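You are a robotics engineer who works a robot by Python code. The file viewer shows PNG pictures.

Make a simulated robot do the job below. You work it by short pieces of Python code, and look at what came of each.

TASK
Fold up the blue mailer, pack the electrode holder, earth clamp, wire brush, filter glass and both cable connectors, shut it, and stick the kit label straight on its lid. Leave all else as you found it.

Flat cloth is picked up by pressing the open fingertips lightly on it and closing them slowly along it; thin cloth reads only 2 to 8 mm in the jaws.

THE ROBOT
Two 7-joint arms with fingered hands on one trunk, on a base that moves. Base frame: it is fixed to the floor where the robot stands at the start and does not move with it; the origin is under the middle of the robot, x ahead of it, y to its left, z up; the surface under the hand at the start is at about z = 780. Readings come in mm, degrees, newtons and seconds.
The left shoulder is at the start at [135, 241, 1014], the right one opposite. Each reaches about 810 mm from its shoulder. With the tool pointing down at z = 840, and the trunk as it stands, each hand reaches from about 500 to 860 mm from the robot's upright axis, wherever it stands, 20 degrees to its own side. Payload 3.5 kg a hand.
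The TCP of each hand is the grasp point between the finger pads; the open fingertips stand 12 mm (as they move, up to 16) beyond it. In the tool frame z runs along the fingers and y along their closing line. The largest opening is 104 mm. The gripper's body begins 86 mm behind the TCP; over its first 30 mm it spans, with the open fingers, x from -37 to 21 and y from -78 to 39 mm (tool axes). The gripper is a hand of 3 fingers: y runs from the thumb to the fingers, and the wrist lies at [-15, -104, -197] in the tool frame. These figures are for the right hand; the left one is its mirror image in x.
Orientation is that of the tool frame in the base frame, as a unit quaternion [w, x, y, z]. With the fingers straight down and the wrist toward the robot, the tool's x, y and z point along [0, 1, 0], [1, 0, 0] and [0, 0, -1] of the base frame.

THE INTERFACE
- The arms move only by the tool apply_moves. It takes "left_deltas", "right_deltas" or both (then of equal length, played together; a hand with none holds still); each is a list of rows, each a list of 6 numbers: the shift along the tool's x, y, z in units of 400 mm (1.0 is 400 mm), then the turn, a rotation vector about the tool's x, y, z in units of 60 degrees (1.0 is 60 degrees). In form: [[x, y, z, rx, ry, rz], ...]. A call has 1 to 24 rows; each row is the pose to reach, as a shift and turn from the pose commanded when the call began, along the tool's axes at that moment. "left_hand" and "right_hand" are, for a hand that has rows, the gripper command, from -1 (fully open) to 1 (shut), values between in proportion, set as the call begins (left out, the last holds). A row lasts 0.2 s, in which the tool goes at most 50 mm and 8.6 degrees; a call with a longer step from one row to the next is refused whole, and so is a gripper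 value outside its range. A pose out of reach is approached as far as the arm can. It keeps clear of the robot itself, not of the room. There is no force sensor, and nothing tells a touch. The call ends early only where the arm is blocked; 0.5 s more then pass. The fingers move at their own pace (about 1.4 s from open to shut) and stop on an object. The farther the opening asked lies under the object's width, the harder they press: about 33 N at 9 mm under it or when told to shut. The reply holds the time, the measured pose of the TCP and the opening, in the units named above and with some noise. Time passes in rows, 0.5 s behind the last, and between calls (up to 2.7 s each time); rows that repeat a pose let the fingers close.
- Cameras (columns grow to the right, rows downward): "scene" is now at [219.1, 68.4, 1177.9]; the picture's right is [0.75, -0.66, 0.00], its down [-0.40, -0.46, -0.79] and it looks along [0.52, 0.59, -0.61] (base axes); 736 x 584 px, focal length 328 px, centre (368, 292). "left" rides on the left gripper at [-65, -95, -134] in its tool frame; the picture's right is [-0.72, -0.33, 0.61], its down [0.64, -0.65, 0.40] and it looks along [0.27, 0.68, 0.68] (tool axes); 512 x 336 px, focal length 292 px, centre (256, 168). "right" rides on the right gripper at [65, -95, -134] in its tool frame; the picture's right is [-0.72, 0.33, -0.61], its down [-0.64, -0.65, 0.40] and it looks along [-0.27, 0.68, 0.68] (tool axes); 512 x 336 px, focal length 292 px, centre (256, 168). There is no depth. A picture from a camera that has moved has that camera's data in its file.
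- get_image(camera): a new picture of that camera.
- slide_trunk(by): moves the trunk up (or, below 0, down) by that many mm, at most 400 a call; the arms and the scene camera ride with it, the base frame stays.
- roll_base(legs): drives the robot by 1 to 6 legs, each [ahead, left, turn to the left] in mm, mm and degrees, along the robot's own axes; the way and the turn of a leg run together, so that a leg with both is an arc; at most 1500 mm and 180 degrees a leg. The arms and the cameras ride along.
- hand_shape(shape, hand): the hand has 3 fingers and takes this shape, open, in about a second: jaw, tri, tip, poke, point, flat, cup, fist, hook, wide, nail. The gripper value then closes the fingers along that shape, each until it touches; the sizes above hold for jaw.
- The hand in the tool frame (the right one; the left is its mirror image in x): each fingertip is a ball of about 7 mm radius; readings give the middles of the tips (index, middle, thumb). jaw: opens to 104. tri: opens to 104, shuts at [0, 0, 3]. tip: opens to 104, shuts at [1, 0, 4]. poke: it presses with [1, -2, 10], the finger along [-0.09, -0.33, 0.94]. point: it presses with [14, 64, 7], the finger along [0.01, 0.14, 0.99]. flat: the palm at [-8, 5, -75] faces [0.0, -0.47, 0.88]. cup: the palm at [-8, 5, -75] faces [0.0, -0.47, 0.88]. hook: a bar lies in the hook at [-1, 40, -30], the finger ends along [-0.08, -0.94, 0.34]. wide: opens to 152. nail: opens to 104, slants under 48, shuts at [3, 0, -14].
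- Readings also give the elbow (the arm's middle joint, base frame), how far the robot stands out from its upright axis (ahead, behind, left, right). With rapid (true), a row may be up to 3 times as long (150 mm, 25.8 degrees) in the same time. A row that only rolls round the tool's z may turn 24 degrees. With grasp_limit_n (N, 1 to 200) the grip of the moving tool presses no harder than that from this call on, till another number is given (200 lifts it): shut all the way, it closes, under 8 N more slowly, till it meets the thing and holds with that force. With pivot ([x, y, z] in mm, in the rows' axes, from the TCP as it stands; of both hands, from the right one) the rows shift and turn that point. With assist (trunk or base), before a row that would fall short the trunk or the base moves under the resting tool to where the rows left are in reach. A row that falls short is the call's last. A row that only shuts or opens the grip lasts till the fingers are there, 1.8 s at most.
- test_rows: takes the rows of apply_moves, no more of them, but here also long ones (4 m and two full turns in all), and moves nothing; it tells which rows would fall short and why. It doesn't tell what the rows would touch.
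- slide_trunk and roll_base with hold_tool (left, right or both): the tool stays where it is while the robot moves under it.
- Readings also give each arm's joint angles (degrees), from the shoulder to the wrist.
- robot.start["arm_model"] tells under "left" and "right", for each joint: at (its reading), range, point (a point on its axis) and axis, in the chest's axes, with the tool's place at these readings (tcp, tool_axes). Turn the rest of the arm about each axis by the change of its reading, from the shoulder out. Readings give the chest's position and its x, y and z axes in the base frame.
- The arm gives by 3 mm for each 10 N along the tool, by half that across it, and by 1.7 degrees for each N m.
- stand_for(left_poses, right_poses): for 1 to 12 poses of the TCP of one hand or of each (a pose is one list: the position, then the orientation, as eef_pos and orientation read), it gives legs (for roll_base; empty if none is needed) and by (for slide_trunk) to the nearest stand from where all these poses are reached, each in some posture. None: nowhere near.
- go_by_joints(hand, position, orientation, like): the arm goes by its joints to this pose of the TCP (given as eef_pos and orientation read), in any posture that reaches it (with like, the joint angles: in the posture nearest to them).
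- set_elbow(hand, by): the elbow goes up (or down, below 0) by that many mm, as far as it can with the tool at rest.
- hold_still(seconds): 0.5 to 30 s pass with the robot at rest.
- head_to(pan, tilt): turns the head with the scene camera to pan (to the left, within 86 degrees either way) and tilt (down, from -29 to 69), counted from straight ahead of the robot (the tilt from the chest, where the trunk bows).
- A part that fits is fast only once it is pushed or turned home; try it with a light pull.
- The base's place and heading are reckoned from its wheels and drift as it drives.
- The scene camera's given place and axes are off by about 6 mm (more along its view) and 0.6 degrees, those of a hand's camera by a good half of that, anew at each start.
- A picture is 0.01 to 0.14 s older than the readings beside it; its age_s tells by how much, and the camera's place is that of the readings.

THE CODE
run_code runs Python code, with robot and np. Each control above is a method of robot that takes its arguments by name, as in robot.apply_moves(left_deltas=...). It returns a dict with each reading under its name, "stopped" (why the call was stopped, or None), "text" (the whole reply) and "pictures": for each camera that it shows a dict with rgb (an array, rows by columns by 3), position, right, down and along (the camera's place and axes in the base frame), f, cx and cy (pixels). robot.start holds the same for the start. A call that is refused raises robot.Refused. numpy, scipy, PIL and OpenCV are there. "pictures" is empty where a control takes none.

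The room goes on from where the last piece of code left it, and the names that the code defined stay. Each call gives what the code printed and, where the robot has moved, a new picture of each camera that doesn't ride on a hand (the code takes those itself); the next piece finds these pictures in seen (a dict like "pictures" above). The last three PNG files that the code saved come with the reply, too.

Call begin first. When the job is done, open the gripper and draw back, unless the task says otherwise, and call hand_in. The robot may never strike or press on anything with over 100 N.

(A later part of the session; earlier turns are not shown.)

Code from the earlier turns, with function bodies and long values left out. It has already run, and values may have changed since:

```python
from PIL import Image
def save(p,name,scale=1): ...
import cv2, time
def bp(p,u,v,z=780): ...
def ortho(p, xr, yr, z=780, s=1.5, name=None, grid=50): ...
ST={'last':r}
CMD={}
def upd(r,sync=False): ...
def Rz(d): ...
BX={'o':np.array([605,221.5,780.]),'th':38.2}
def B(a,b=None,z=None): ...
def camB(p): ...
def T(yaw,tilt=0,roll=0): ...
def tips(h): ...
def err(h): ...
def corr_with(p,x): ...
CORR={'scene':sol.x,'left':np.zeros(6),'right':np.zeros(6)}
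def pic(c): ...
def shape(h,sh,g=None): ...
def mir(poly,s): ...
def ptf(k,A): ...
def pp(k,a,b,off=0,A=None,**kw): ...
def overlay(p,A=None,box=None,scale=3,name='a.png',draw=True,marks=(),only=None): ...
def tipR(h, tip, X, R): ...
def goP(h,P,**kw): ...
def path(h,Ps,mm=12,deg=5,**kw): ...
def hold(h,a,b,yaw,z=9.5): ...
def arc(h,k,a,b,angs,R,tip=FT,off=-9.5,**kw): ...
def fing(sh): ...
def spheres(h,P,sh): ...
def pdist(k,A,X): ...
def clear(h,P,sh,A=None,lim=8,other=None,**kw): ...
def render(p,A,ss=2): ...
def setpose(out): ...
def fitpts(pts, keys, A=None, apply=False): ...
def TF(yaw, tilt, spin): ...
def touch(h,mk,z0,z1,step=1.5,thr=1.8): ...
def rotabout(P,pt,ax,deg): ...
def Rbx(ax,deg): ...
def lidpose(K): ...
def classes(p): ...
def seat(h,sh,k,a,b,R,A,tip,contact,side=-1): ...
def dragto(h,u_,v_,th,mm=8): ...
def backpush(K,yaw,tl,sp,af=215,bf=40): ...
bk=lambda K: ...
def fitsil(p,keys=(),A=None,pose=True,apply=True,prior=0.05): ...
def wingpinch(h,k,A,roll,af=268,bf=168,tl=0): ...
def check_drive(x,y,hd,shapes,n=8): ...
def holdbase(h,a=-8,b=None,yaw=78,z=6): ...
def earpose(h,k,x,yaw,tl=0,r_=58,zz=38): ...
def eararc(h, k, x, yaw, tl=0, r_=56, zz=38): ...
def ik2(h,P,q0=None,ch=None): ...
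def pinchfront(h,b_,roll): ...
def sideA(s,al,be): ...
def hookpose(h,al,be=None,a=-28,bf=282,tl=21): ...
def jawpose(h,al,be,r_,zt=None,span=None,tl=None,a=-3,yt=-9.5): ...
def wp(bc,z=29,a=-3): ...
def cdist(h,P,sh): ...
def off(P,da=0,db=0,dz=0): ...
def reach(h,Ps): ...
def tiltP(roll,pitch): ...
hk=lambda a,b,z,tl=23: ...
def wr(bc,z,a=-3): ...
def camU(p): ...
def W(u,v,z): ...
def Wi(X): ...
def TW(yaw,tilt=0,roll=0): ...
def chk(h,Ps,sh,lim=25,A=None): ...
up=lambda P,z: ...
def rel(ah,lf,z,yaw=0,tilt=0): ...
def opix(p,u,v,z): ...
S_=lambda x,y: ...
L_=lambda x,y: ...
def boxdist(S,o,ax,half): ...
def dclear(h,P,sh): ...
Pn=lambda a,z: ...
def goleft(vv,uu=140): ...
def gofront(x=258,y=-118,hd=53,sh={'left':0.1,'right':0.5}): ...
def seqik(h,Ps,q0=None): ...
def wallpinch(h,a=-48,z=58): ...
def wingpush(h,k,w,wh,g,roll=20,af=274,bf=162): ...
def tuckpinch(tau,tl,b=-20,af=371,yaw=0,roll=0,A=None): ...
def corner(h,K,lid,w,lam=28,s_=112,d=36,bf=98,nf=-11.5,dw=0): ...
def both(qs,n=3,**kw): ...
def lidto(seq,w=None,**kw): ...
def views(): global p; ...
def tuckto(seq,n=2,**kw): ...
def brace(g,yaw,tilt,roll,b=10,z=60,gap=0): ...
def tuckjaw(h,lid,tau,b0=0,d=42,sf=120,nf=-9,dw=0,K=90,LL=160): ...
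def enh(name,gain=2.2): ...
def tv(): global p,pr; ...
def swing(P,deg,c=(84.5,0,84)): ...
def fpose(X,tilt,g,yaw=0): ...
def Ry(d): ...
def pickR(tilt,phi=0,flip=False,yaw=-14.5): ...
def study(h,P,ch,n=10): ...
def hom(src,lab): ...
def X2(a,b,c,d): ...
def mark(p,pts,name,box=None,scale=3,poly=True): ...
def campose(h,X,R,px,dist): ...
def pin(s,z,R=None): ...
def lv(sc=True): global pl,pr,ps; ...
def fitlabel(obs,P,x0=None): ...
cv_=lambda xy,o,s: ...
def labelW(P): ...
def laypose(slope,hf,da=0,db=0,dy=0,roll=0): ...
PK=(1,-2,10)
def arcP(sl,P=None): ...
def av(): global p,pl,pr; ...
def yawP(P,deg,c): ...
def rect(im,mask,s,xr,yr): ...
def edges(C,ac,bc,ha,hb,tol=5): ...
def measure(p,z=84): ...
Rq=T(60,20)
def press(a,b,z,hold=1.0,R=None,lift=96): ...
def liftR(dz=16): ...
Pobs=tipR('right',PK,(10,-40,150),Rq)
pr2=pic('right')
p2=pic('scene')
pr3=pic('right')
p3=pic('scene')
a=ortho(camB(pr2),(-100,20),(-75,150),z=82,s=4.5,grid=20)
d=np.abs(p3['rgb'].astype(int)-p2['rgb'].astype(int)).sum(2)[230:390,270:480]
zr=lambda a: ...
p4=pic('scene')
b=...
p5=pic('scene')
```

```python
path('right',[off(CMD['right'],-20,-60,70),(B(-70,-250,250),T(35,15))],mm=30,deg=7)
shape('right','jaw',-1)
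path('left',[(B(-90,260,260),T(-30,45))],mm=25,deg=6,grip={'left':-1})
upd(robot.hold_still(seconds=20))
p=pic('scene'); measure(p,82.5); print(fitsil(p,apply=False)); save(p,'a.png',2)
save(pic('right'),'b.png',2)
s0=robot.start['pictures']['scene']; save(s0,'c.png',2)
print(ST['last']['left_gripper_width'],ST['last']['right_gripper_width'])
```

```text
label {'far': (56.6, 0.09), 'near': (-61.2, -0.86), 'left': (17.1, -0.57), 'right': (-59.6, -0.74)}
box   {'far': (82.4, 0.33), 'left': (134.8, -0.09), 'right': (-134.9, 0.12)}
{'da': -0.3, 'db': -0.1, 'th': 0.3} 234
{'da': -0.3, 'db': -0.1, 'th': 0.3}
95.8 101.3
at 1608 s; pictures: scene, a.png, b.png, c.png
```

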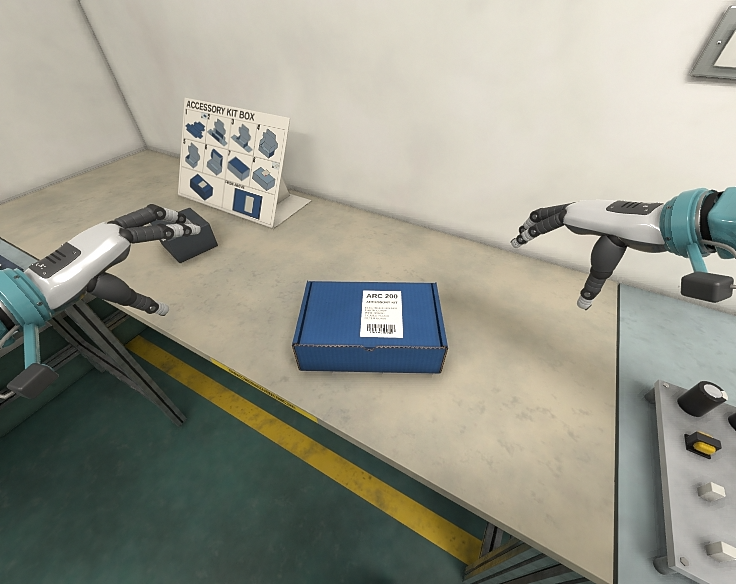

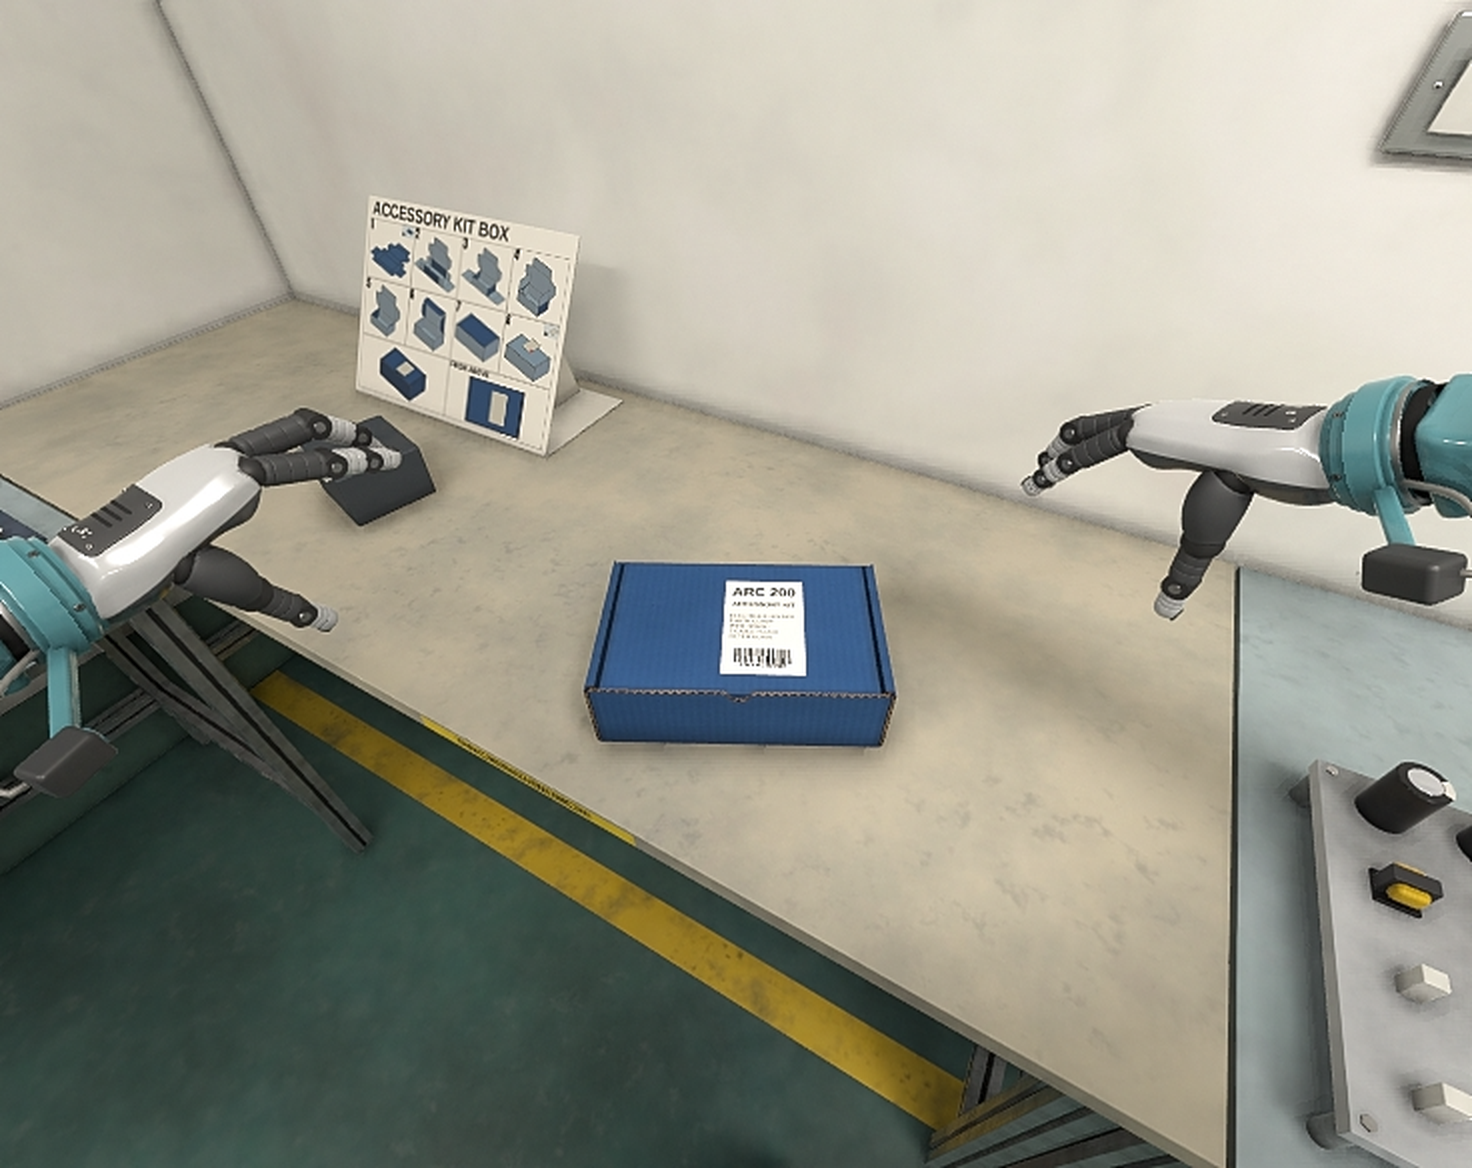

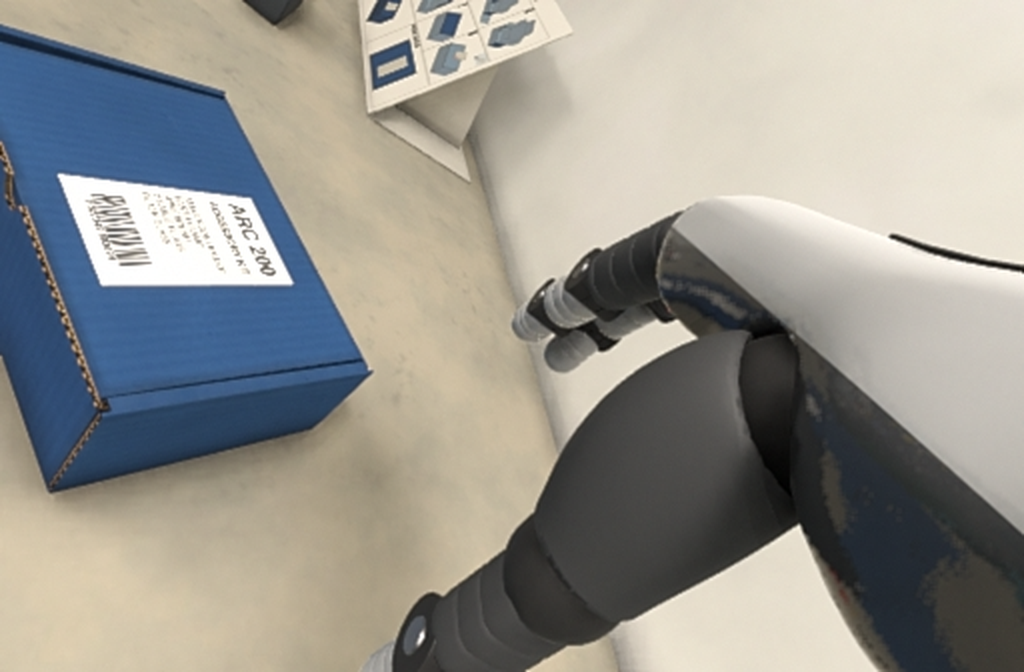

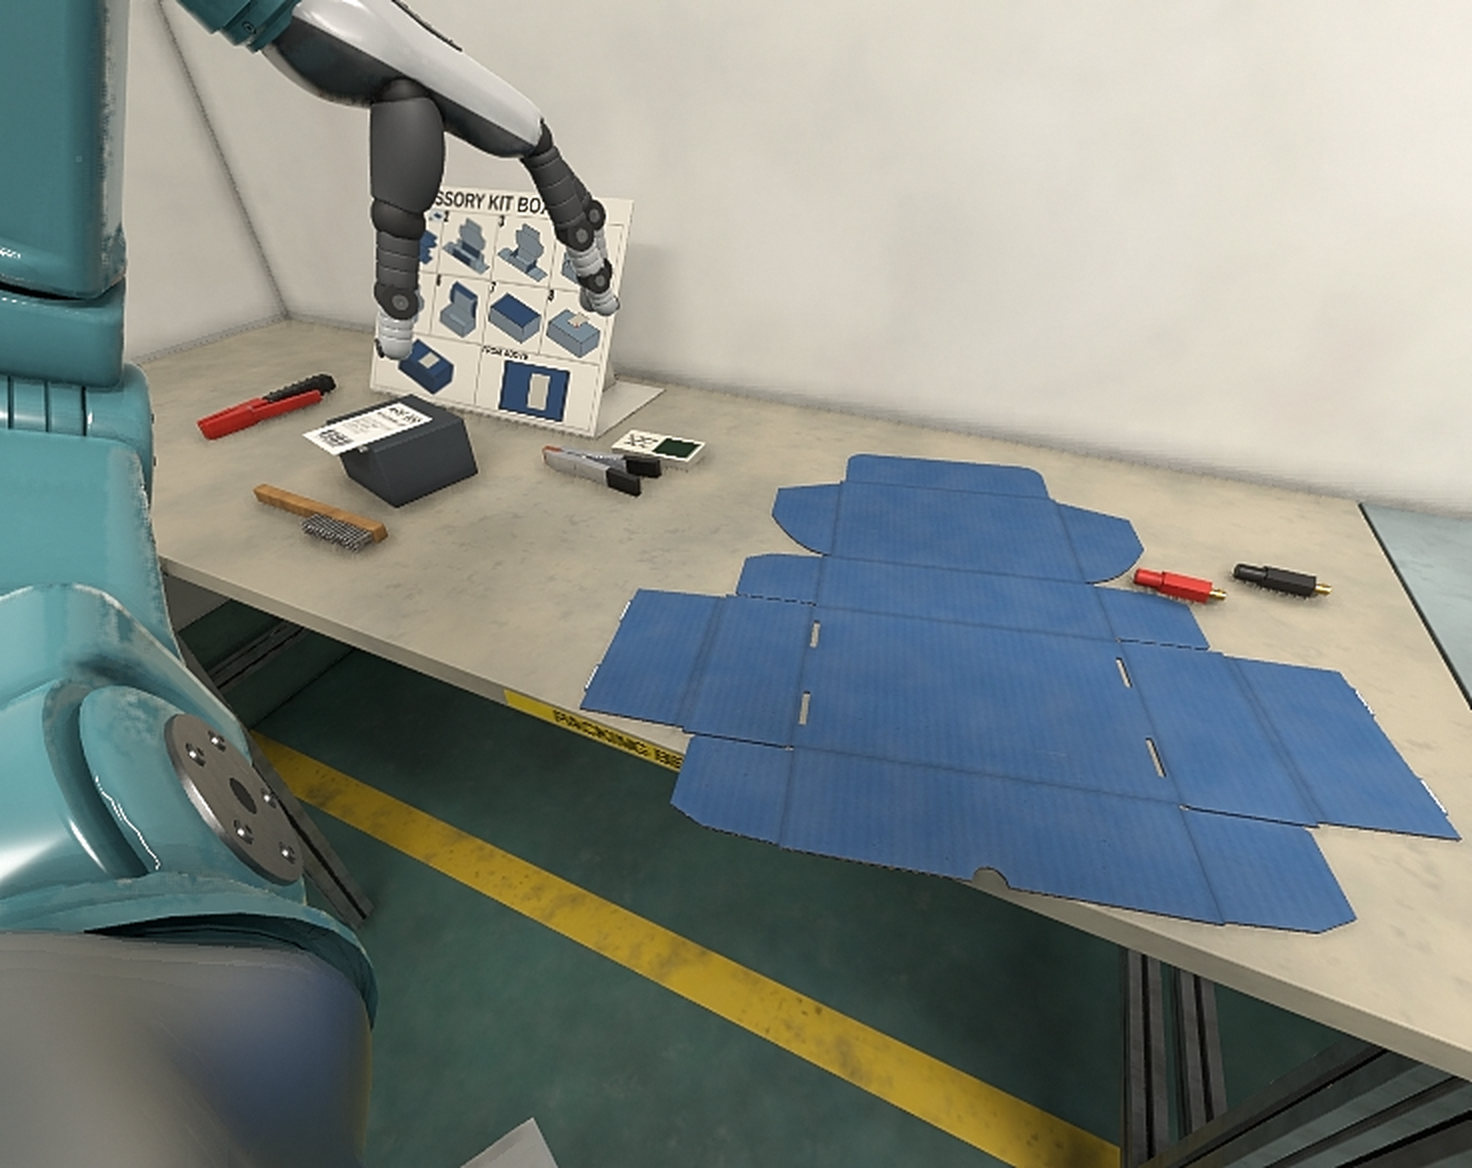

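```python
s0c=corr_with(s0,CORR['scene'])
for nm,a,b in [('dispenser near corner',(397,506),(360,526)),('dispenser right corner',(478,473),(436,490)),('card right foot',(598,436),(548,455))]:
    print(nm,Wi(bp(s0c,a[0]/2-.5,a[1]/2-.5)).round(),Wi(bp(p,b[0]/2-.5,b[1]/2-.5)).round())
```

```text
dispenser near corner [649. 614.   0.] [649. 610.   0.]
dispenser right corner [749. 585.   0.] [753. 584.   0.]
card right foot [900. 511.   0.] [897. 507.   0.]
at 1608 s; pictures: none, as the robot has not moved
```

Request:
hand_in()

```text
Handed in.
```

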